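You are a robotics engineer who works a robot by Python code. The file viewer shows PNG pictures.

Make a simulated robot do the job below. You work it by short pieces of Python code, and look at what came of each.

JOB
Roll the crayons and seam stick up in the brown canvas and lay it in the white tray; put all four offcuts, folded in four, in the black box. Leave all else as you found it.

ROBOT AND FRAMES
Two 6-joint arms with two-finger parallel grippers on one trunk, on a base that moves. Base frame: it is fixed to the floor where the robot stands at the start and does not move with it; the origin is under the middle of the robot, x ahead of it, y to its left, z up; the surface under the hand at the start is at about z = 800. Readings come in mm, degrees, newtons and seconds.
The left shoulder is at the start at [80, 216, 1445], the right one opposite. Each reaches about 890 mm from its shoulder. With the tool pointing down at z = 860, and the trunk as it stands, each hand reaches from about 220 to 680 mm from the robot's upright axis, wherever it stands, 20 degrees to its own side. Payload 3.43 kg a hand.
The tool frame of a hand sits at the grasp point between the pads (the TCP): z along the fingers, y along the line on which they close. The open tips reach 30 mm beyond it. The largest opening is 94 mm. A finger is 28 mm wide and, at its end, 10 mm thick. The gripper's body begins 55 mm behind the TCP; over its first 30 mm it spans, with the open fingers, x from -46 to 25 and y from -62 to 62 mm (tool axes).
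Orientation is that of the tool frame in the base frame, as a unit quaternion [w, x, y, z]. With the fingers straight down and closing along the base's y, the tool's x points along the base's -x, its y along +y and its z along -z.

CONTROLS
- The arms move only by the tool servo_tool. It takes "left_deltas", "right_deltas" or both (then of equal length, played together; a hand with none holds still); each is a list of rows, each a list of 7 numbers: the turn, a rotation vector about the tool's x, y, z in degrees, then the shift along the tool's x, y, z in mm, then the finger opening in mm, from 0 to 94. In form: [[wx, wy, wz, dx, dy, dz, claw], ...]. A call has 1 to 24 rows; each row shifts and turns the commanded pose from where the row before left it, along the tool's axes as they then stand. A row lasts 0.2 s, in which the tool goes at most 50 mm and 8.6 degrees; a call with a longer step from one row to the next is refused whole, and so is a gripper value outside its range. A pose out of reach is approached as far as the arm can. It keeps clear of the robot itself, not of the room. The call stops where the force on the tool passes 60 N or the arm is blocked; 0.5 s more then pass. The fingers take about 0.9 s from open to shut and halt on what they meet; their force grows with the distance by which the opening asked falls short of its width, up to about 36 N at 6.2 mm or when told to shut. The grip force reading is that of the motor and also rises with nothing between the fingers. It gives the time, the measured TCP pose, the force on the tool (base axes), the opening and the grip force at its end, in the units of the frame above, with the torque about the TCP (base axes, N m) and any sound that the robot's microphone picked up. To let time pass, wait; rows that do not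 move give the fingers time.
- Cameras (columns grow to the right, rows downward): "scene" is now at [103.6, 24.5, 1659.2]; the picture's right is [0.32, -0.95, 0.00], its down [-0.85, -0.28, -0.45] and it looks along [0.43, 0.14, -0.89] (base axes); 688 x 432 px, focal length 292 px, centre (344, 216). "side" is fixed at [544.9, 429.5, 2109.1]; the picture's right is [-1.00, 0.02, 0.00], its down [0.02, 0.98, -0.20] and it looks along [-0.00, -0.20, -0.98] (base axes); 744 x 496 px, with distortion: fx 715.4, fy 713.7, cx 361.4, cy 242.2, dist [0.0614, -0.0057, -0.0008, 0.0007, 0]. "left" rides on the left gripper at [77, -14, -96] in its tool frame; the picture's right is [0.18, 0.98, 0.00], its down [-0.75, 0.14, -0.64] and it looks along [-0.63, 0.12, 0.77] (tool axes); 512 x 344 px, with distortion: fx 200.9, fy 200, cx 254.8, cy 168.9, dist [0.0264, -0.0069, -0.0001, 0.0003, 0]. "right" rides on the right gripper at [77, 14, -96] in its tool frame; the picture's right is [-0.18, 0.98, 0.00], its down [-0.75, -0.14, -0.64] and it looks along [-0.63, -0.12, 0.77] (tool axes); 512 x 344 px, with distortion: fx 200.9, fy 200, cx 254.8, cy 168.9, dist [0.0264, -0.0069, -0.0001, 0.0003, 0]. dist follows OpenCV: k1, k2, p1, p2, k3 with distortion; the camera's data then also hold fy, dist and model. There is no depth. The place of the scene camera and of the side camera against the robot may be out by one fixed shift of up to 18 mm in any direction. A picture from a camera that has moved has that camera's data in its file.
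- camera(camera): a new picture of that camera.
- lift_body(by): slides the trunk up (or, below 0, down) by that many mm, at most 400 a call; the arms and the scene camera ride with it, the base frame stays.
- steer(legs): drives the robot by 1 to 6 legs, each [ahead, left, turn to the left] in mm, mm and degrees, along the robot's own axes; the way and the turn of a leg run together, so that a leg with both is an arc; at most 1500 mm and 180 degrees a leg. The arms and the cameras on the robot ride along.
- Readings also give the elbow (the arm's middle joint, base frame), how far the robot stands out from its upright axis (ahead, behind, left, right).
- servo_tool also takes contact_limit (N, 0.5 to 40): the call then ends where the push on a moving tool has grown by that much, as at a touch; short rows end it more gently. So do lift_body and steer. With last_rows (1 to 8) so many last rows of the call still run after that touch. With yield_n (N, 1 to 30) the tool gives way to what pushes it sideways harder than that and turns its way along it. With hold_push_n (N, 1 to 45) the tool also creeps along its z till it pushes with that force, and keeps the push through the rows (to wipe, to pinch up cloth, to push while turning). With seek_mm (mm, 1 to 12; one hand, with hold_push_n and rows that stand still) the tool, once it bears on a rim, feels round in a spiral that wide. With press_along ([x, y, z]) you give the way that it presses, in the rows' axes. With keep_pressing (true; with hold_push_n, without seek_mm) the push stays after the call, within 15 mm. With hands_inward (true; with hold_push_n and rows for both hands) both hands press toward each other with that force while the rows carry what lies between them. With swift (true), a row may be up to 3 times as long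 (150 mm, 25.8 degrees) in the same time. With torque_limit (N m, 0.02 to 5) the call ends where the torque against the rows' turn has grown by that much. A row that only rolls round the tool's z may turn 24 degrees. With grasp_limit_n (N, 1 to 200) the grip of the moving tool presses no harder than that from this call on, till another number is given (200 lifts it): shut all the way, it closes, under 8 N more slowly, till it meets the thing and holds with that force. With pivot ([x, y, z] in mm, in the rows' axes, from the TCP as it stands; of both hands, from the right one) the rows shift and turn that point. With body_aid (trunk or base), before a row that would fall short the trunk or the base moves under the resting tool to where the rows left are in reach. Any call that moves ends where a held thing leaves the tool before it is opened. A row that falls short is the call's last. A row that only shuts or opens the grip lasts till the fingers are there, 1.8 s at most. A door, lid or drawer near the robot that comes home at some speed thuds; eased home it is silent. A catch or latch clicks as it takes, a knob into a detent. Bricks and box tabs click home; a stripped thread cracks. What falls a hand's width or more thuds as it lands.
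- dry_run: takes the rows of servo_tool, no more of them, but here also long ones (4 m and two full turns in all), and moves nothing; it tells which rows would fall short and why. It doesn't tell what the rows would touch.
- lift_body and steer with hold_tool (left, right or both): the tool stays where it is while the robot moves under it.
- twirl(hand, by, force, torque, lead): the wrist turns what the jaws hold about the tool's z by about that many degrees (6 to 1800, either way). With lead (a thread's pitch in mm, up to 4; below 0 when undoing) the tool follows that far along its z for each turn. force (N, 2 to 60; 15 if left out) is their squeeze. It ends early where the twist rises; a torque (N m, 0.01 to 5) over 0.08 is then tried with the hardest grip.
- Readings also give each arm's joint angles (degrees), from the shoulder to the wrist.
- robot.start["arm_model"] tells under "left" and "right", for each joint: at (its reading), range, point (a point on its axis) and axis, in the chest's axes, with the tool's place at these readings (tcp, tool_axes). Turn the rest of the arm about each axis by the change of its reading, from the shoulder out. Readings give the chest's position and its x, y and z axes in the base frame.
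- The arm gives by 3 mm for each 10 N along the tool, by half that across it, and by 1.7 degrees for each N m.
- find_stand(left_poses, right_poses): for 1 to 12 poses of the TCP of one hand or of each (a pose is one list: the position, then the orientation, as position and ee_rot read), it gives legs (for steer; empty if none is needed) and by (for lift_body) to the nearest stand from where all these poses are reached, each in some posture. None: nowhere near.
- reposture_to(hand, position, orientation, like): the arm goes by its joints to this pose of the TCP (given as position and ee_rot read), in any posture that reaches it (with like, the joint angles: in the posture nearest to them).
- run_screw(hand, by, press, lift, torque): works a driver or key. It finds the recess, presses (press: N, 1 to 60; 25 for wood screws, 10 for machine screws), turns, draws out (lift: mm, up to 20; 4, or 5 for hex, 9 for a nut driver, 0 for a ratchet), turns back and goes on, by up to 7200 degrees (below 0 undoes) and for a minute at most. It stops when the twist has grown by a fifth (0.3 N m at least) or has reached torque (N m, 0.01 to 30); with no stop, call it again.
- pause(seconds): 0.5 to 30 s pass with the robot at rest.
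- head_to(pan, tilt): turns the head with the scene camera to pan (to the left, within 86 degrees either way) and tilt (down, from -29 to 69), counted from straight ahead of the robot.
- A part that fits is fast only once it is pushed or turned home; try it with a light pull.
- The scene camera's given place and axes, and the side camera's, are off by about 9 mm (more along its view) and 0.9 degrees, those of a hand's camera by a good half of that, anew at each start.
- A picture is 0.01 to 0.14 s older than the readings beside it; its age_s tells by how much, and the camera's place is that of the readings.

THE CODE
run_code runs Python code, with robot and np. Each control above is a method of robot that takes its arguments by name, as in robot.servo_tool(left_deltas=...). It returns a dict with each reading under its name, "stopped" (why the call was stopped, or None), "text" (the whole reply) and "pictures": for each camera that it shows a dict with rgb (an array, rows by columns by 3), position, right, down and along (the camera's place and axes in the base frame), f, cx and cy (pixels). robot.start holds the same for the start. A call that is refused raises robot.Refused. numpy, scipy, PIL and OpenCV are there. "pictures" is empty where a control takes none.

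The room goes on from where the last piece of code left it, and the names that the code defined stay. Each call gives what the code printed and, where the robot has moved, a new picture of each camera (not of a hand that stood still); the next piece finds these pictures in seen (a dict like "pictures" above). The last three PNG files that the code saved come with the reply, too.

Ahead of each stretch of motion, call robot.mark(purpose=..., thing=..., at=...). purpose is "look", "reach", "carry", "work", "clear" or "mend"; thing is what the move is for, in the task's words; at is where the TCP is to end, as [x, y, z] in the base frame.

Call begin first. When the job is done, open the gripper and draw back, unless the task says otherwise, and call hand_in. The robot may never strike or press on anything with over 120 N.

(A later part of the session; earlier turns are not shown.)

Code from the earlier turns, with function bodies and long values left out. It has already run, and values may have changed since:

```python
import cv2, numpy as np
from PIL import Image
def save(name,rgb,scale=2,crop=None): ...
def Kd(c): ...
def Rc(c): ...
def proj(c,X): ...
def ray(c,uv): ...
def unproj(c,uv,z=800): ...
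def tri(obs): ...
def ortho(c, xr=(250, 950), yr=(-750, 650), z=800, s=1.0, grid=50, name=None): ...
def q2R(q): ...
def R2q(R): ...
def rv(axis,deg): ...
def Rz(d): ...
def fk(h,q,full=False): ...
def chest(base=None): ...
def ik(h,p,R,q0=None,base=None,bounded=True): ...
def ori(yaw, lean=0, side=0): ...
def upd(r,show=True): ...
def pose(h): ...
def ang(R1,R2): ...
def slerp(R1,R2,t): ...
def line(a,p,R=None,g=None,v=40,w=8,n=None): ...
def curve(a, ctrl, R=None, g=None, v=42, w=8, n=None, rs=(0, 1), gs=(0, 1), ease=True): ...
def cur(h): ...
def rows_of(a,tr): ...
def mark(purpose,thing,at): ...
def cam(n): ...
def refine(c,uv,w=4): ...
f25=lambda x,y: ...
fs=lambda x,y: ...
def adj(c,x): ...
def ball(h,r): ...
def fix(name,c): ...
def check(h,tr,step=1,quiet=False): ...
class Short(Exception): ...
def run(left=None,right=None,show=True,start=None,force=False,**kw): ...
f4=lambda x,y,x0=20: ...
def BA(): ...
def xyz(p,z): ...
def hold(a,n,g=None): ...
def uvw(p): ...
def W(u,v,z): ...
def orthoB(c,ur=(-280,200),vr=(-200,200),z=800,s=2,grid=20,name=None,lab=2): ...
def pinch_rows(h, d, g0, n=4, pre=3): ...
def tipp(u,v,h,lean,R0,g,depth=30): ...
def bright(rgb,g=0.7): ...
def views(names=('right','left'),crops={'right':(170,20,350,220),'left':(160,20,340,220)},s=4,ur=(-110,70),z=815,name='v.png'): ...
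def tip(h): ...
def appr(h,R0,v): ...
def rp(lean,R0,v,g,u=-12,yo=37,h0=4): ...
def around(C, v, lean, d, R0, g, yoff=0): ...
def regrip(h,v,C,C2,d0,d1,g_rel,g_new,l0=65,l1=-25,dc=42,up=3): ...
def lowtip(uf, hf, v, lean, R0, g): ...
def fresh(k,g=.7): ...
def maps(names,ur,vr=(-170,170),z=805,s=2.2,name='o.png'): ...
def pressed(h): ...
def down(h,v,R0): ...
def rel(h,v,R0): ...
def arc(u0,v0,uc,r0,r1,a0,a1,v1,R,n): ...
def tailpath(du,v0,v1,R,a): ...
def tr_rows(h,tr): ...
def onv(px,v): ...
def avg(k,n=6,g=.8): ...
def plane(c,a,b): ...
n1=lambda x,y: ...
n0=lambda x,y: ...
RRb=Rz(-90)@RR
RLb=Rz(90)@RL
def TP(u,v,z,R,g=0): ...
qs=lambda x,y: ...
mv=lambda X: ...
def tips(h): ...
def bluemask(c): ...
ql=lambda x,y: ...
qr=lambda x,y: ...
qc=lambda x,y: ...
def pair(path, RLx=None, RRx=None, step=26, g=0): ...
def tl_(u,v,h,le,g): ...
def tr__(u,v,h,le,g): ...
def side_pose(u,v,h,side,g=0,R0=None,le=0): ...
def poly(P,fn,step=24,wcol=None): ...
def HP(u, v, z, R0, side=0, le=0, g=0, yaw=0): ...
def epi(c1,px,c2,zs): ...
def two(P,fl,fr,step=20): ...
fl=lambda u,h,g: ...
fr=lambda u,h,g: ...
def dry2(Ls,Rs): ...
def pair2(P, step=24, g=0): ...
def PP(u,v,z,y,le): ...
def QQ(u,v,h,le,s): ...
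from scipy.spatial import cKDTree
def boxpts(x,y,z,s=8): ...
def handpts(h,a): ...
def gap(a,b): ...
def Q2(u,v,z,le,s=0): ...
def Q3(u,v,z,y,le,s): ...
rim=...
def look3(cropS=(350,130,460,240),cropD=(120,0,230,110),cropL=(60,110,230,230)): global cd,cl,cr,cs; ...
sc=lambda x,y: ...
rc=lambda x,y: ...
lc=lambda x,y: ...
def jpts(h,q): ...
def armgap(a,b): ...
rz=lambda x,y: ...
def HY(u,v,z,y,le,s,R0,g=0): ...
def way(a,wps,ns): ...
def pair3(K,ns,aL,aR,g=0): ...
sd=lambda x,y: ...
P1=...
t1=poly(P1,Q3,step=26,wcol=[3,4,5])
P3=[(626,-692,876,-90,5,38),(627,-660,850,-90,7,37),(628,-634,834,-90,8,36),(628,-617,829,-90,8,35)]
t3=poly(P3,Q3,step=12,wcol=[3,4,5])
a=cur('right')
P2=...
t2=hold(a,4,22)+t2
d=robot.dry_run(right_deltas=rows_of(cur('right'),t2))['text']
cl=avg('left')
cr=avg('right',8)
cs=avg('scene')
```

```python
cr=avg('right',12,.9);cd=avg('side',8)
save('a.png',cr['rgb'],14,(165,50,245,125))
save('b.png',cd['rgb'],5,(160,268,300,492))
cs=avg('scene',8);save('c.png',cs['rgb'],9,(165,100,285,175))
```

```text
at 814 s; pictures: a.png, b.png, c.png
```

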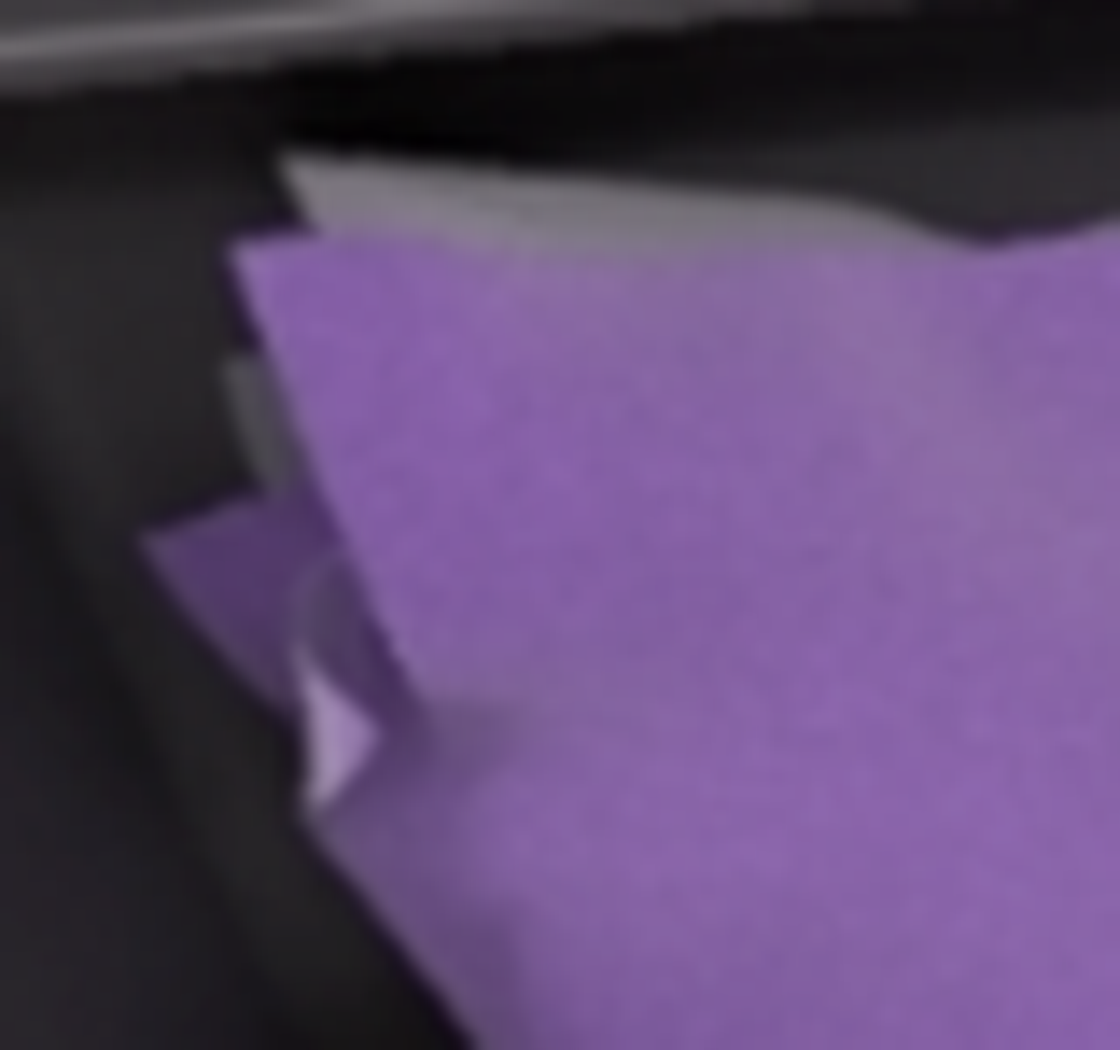

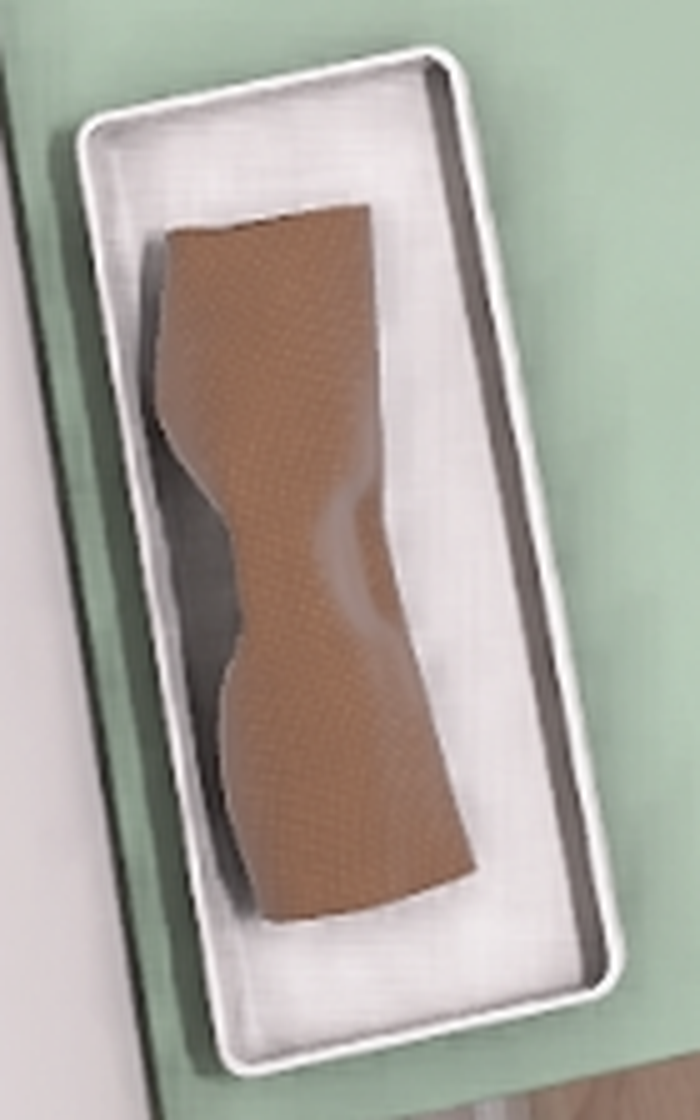

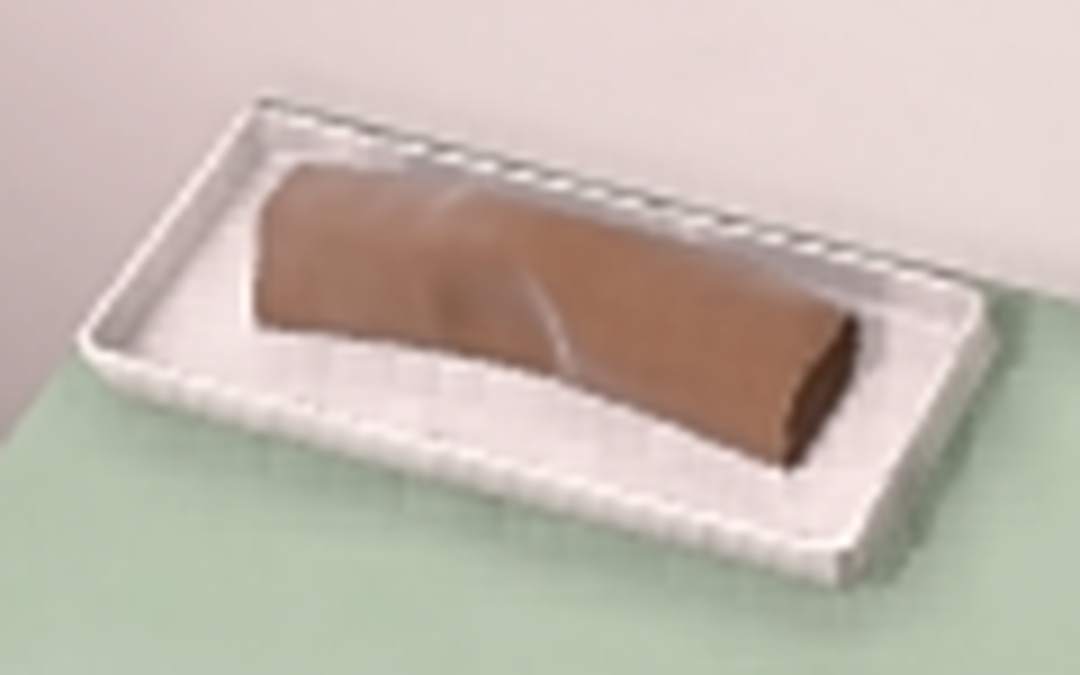

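```python
aL=cur('left');aR=cur('right')
pR,R_R,_=HP(390,-640,975,RRb,0,14);pL,R_L,_=HP(305,-195,965,RLb,0,22)
tr=curve(aR,[W(480,-630,1005),pR],R_R,80,n=7);tl=curve(aL,[pL],R_L,80,n=7)
d=dry2(tl,tr);print(d);assert 'every row' in d
mark('clear','black box',pR)
run(left=tl,right=tr)
cr=avg('right',8);cs=avg('scene',10);cl=avg('left',6)
save('a.png',cs['rgb'],8,(385,145,535,260));save('b.png',cr['rgb'],2)
save('c.png',orthoB(cs,(500,750),(-770,-400),z=820,s=3,grid=20,lab=2),1)
```

```text
every row is in reach
t=816.1 stop=None
  left p=[490.  -87.2 992.7] F=[-1.7  1.1  1.8] open=79.6 gf=0.1
  right p=[ 655.3 -509.4 1004.3] F=[0.4 0.1 1.4] open=80.6 gf=0.0
   > left joints allow a turn about the tool's z of: [170.0, -170.0]
   > right joints allow a turn about the tool's z of: [170.0, -160.0]
  err left [-0.2 -0.2 -0.1] 0.1 deg
  err right [0.2 0.4 0.2] 0.1 deg
at 816 s; pictures: scene, right, left, side, a.png, b.png, c.png
```

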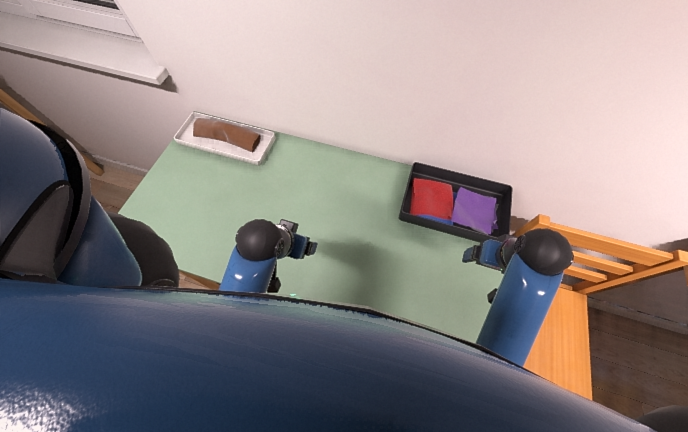

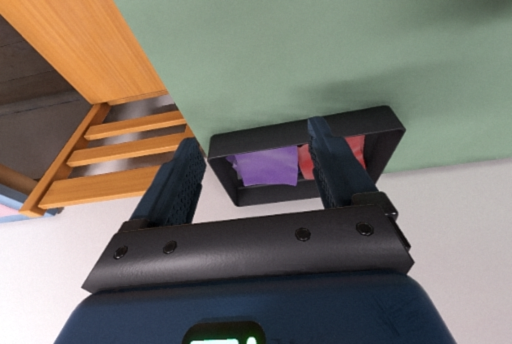

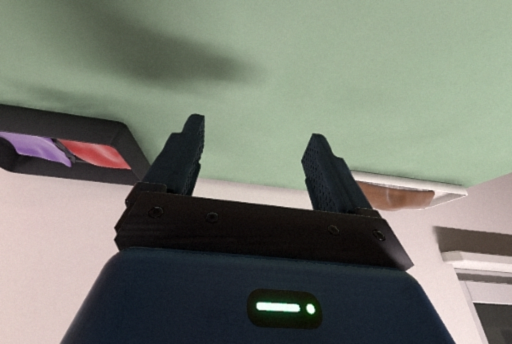

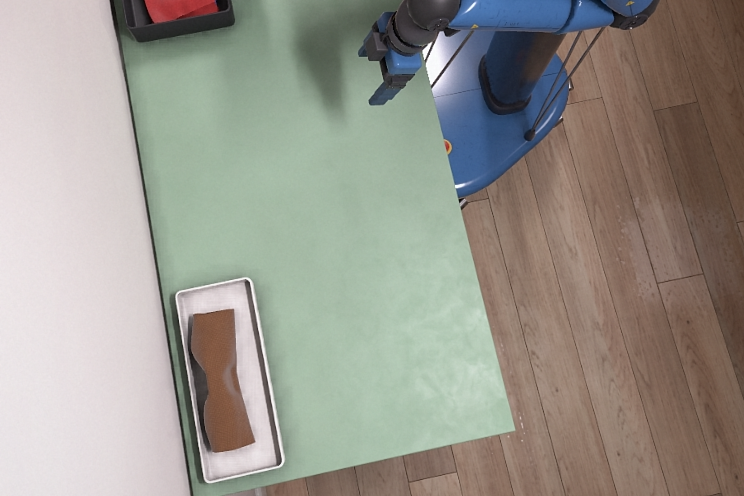

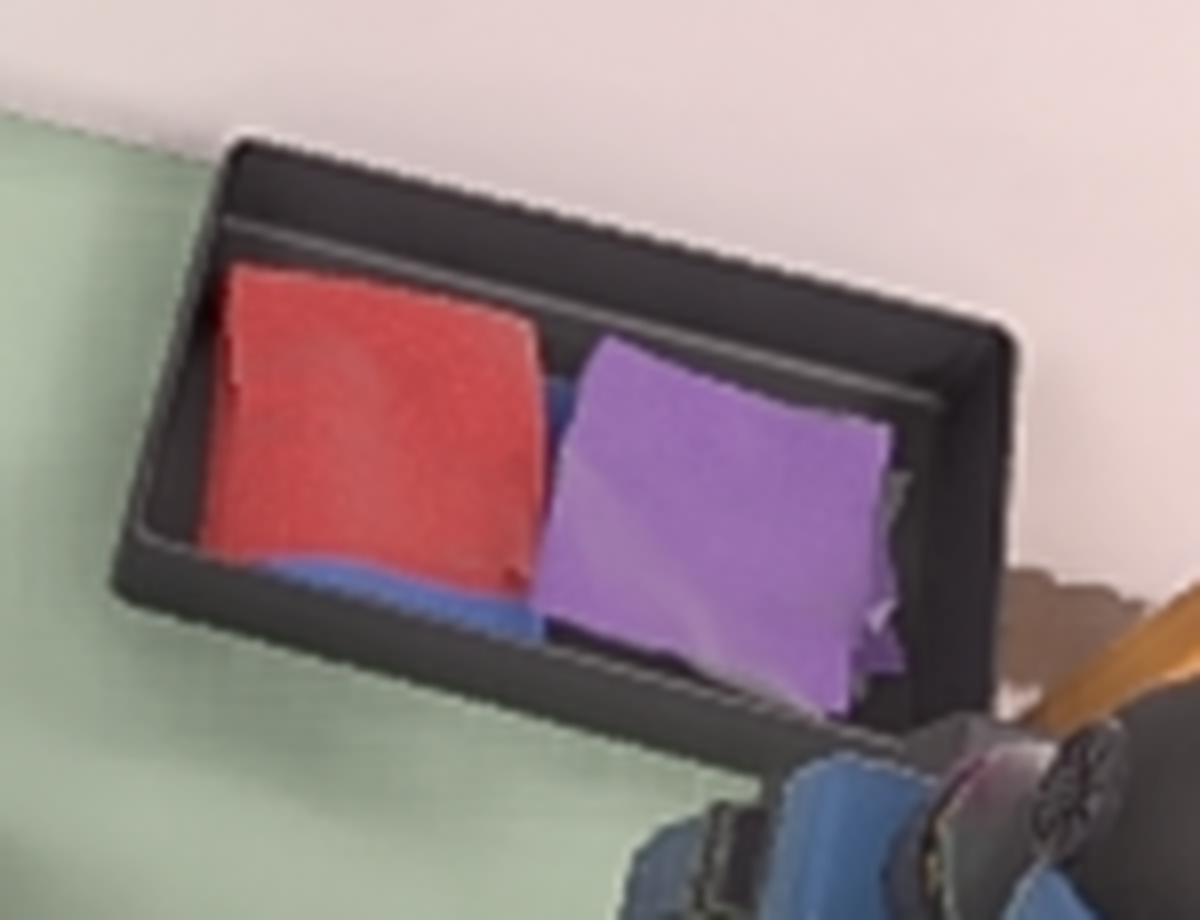

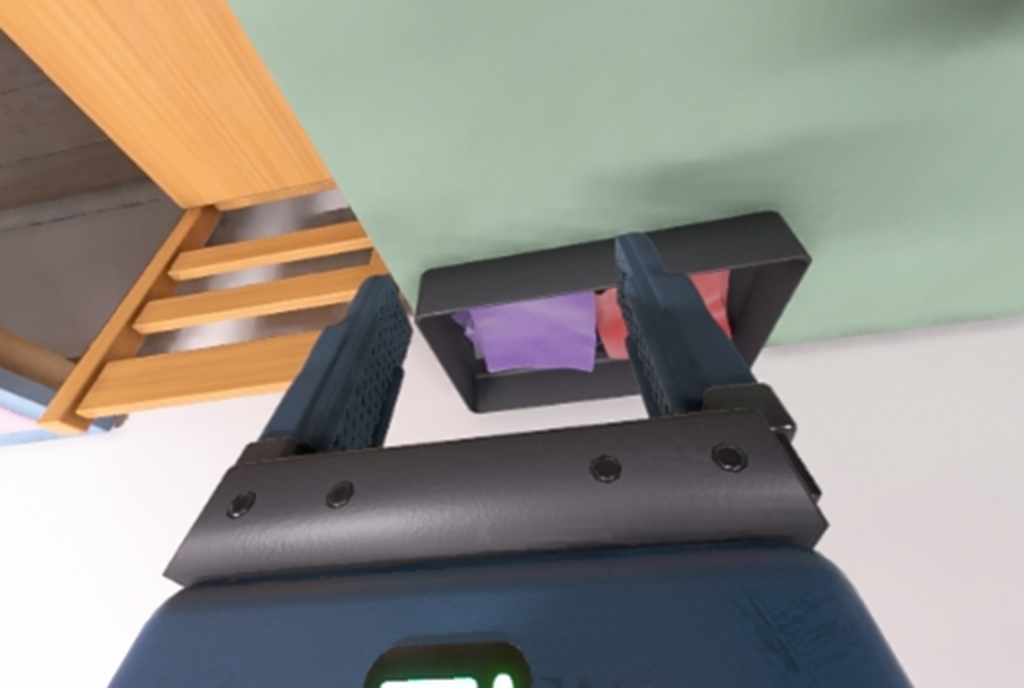

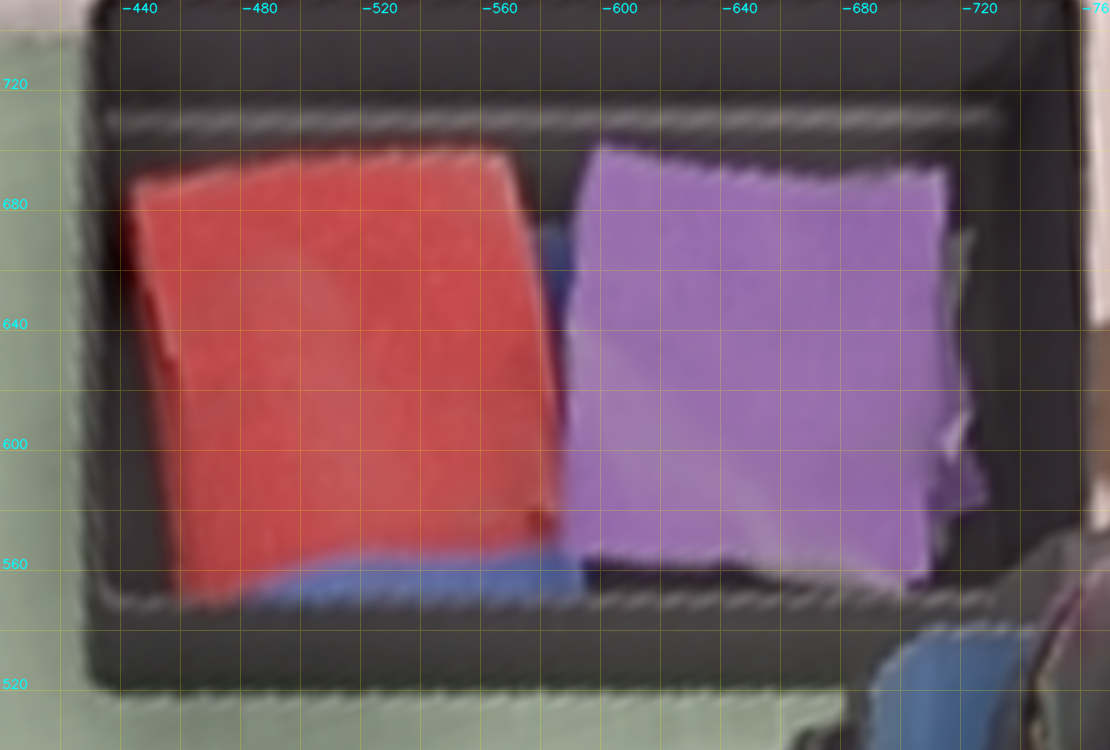

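Request:
hand_in()

```text
Handed in.
```

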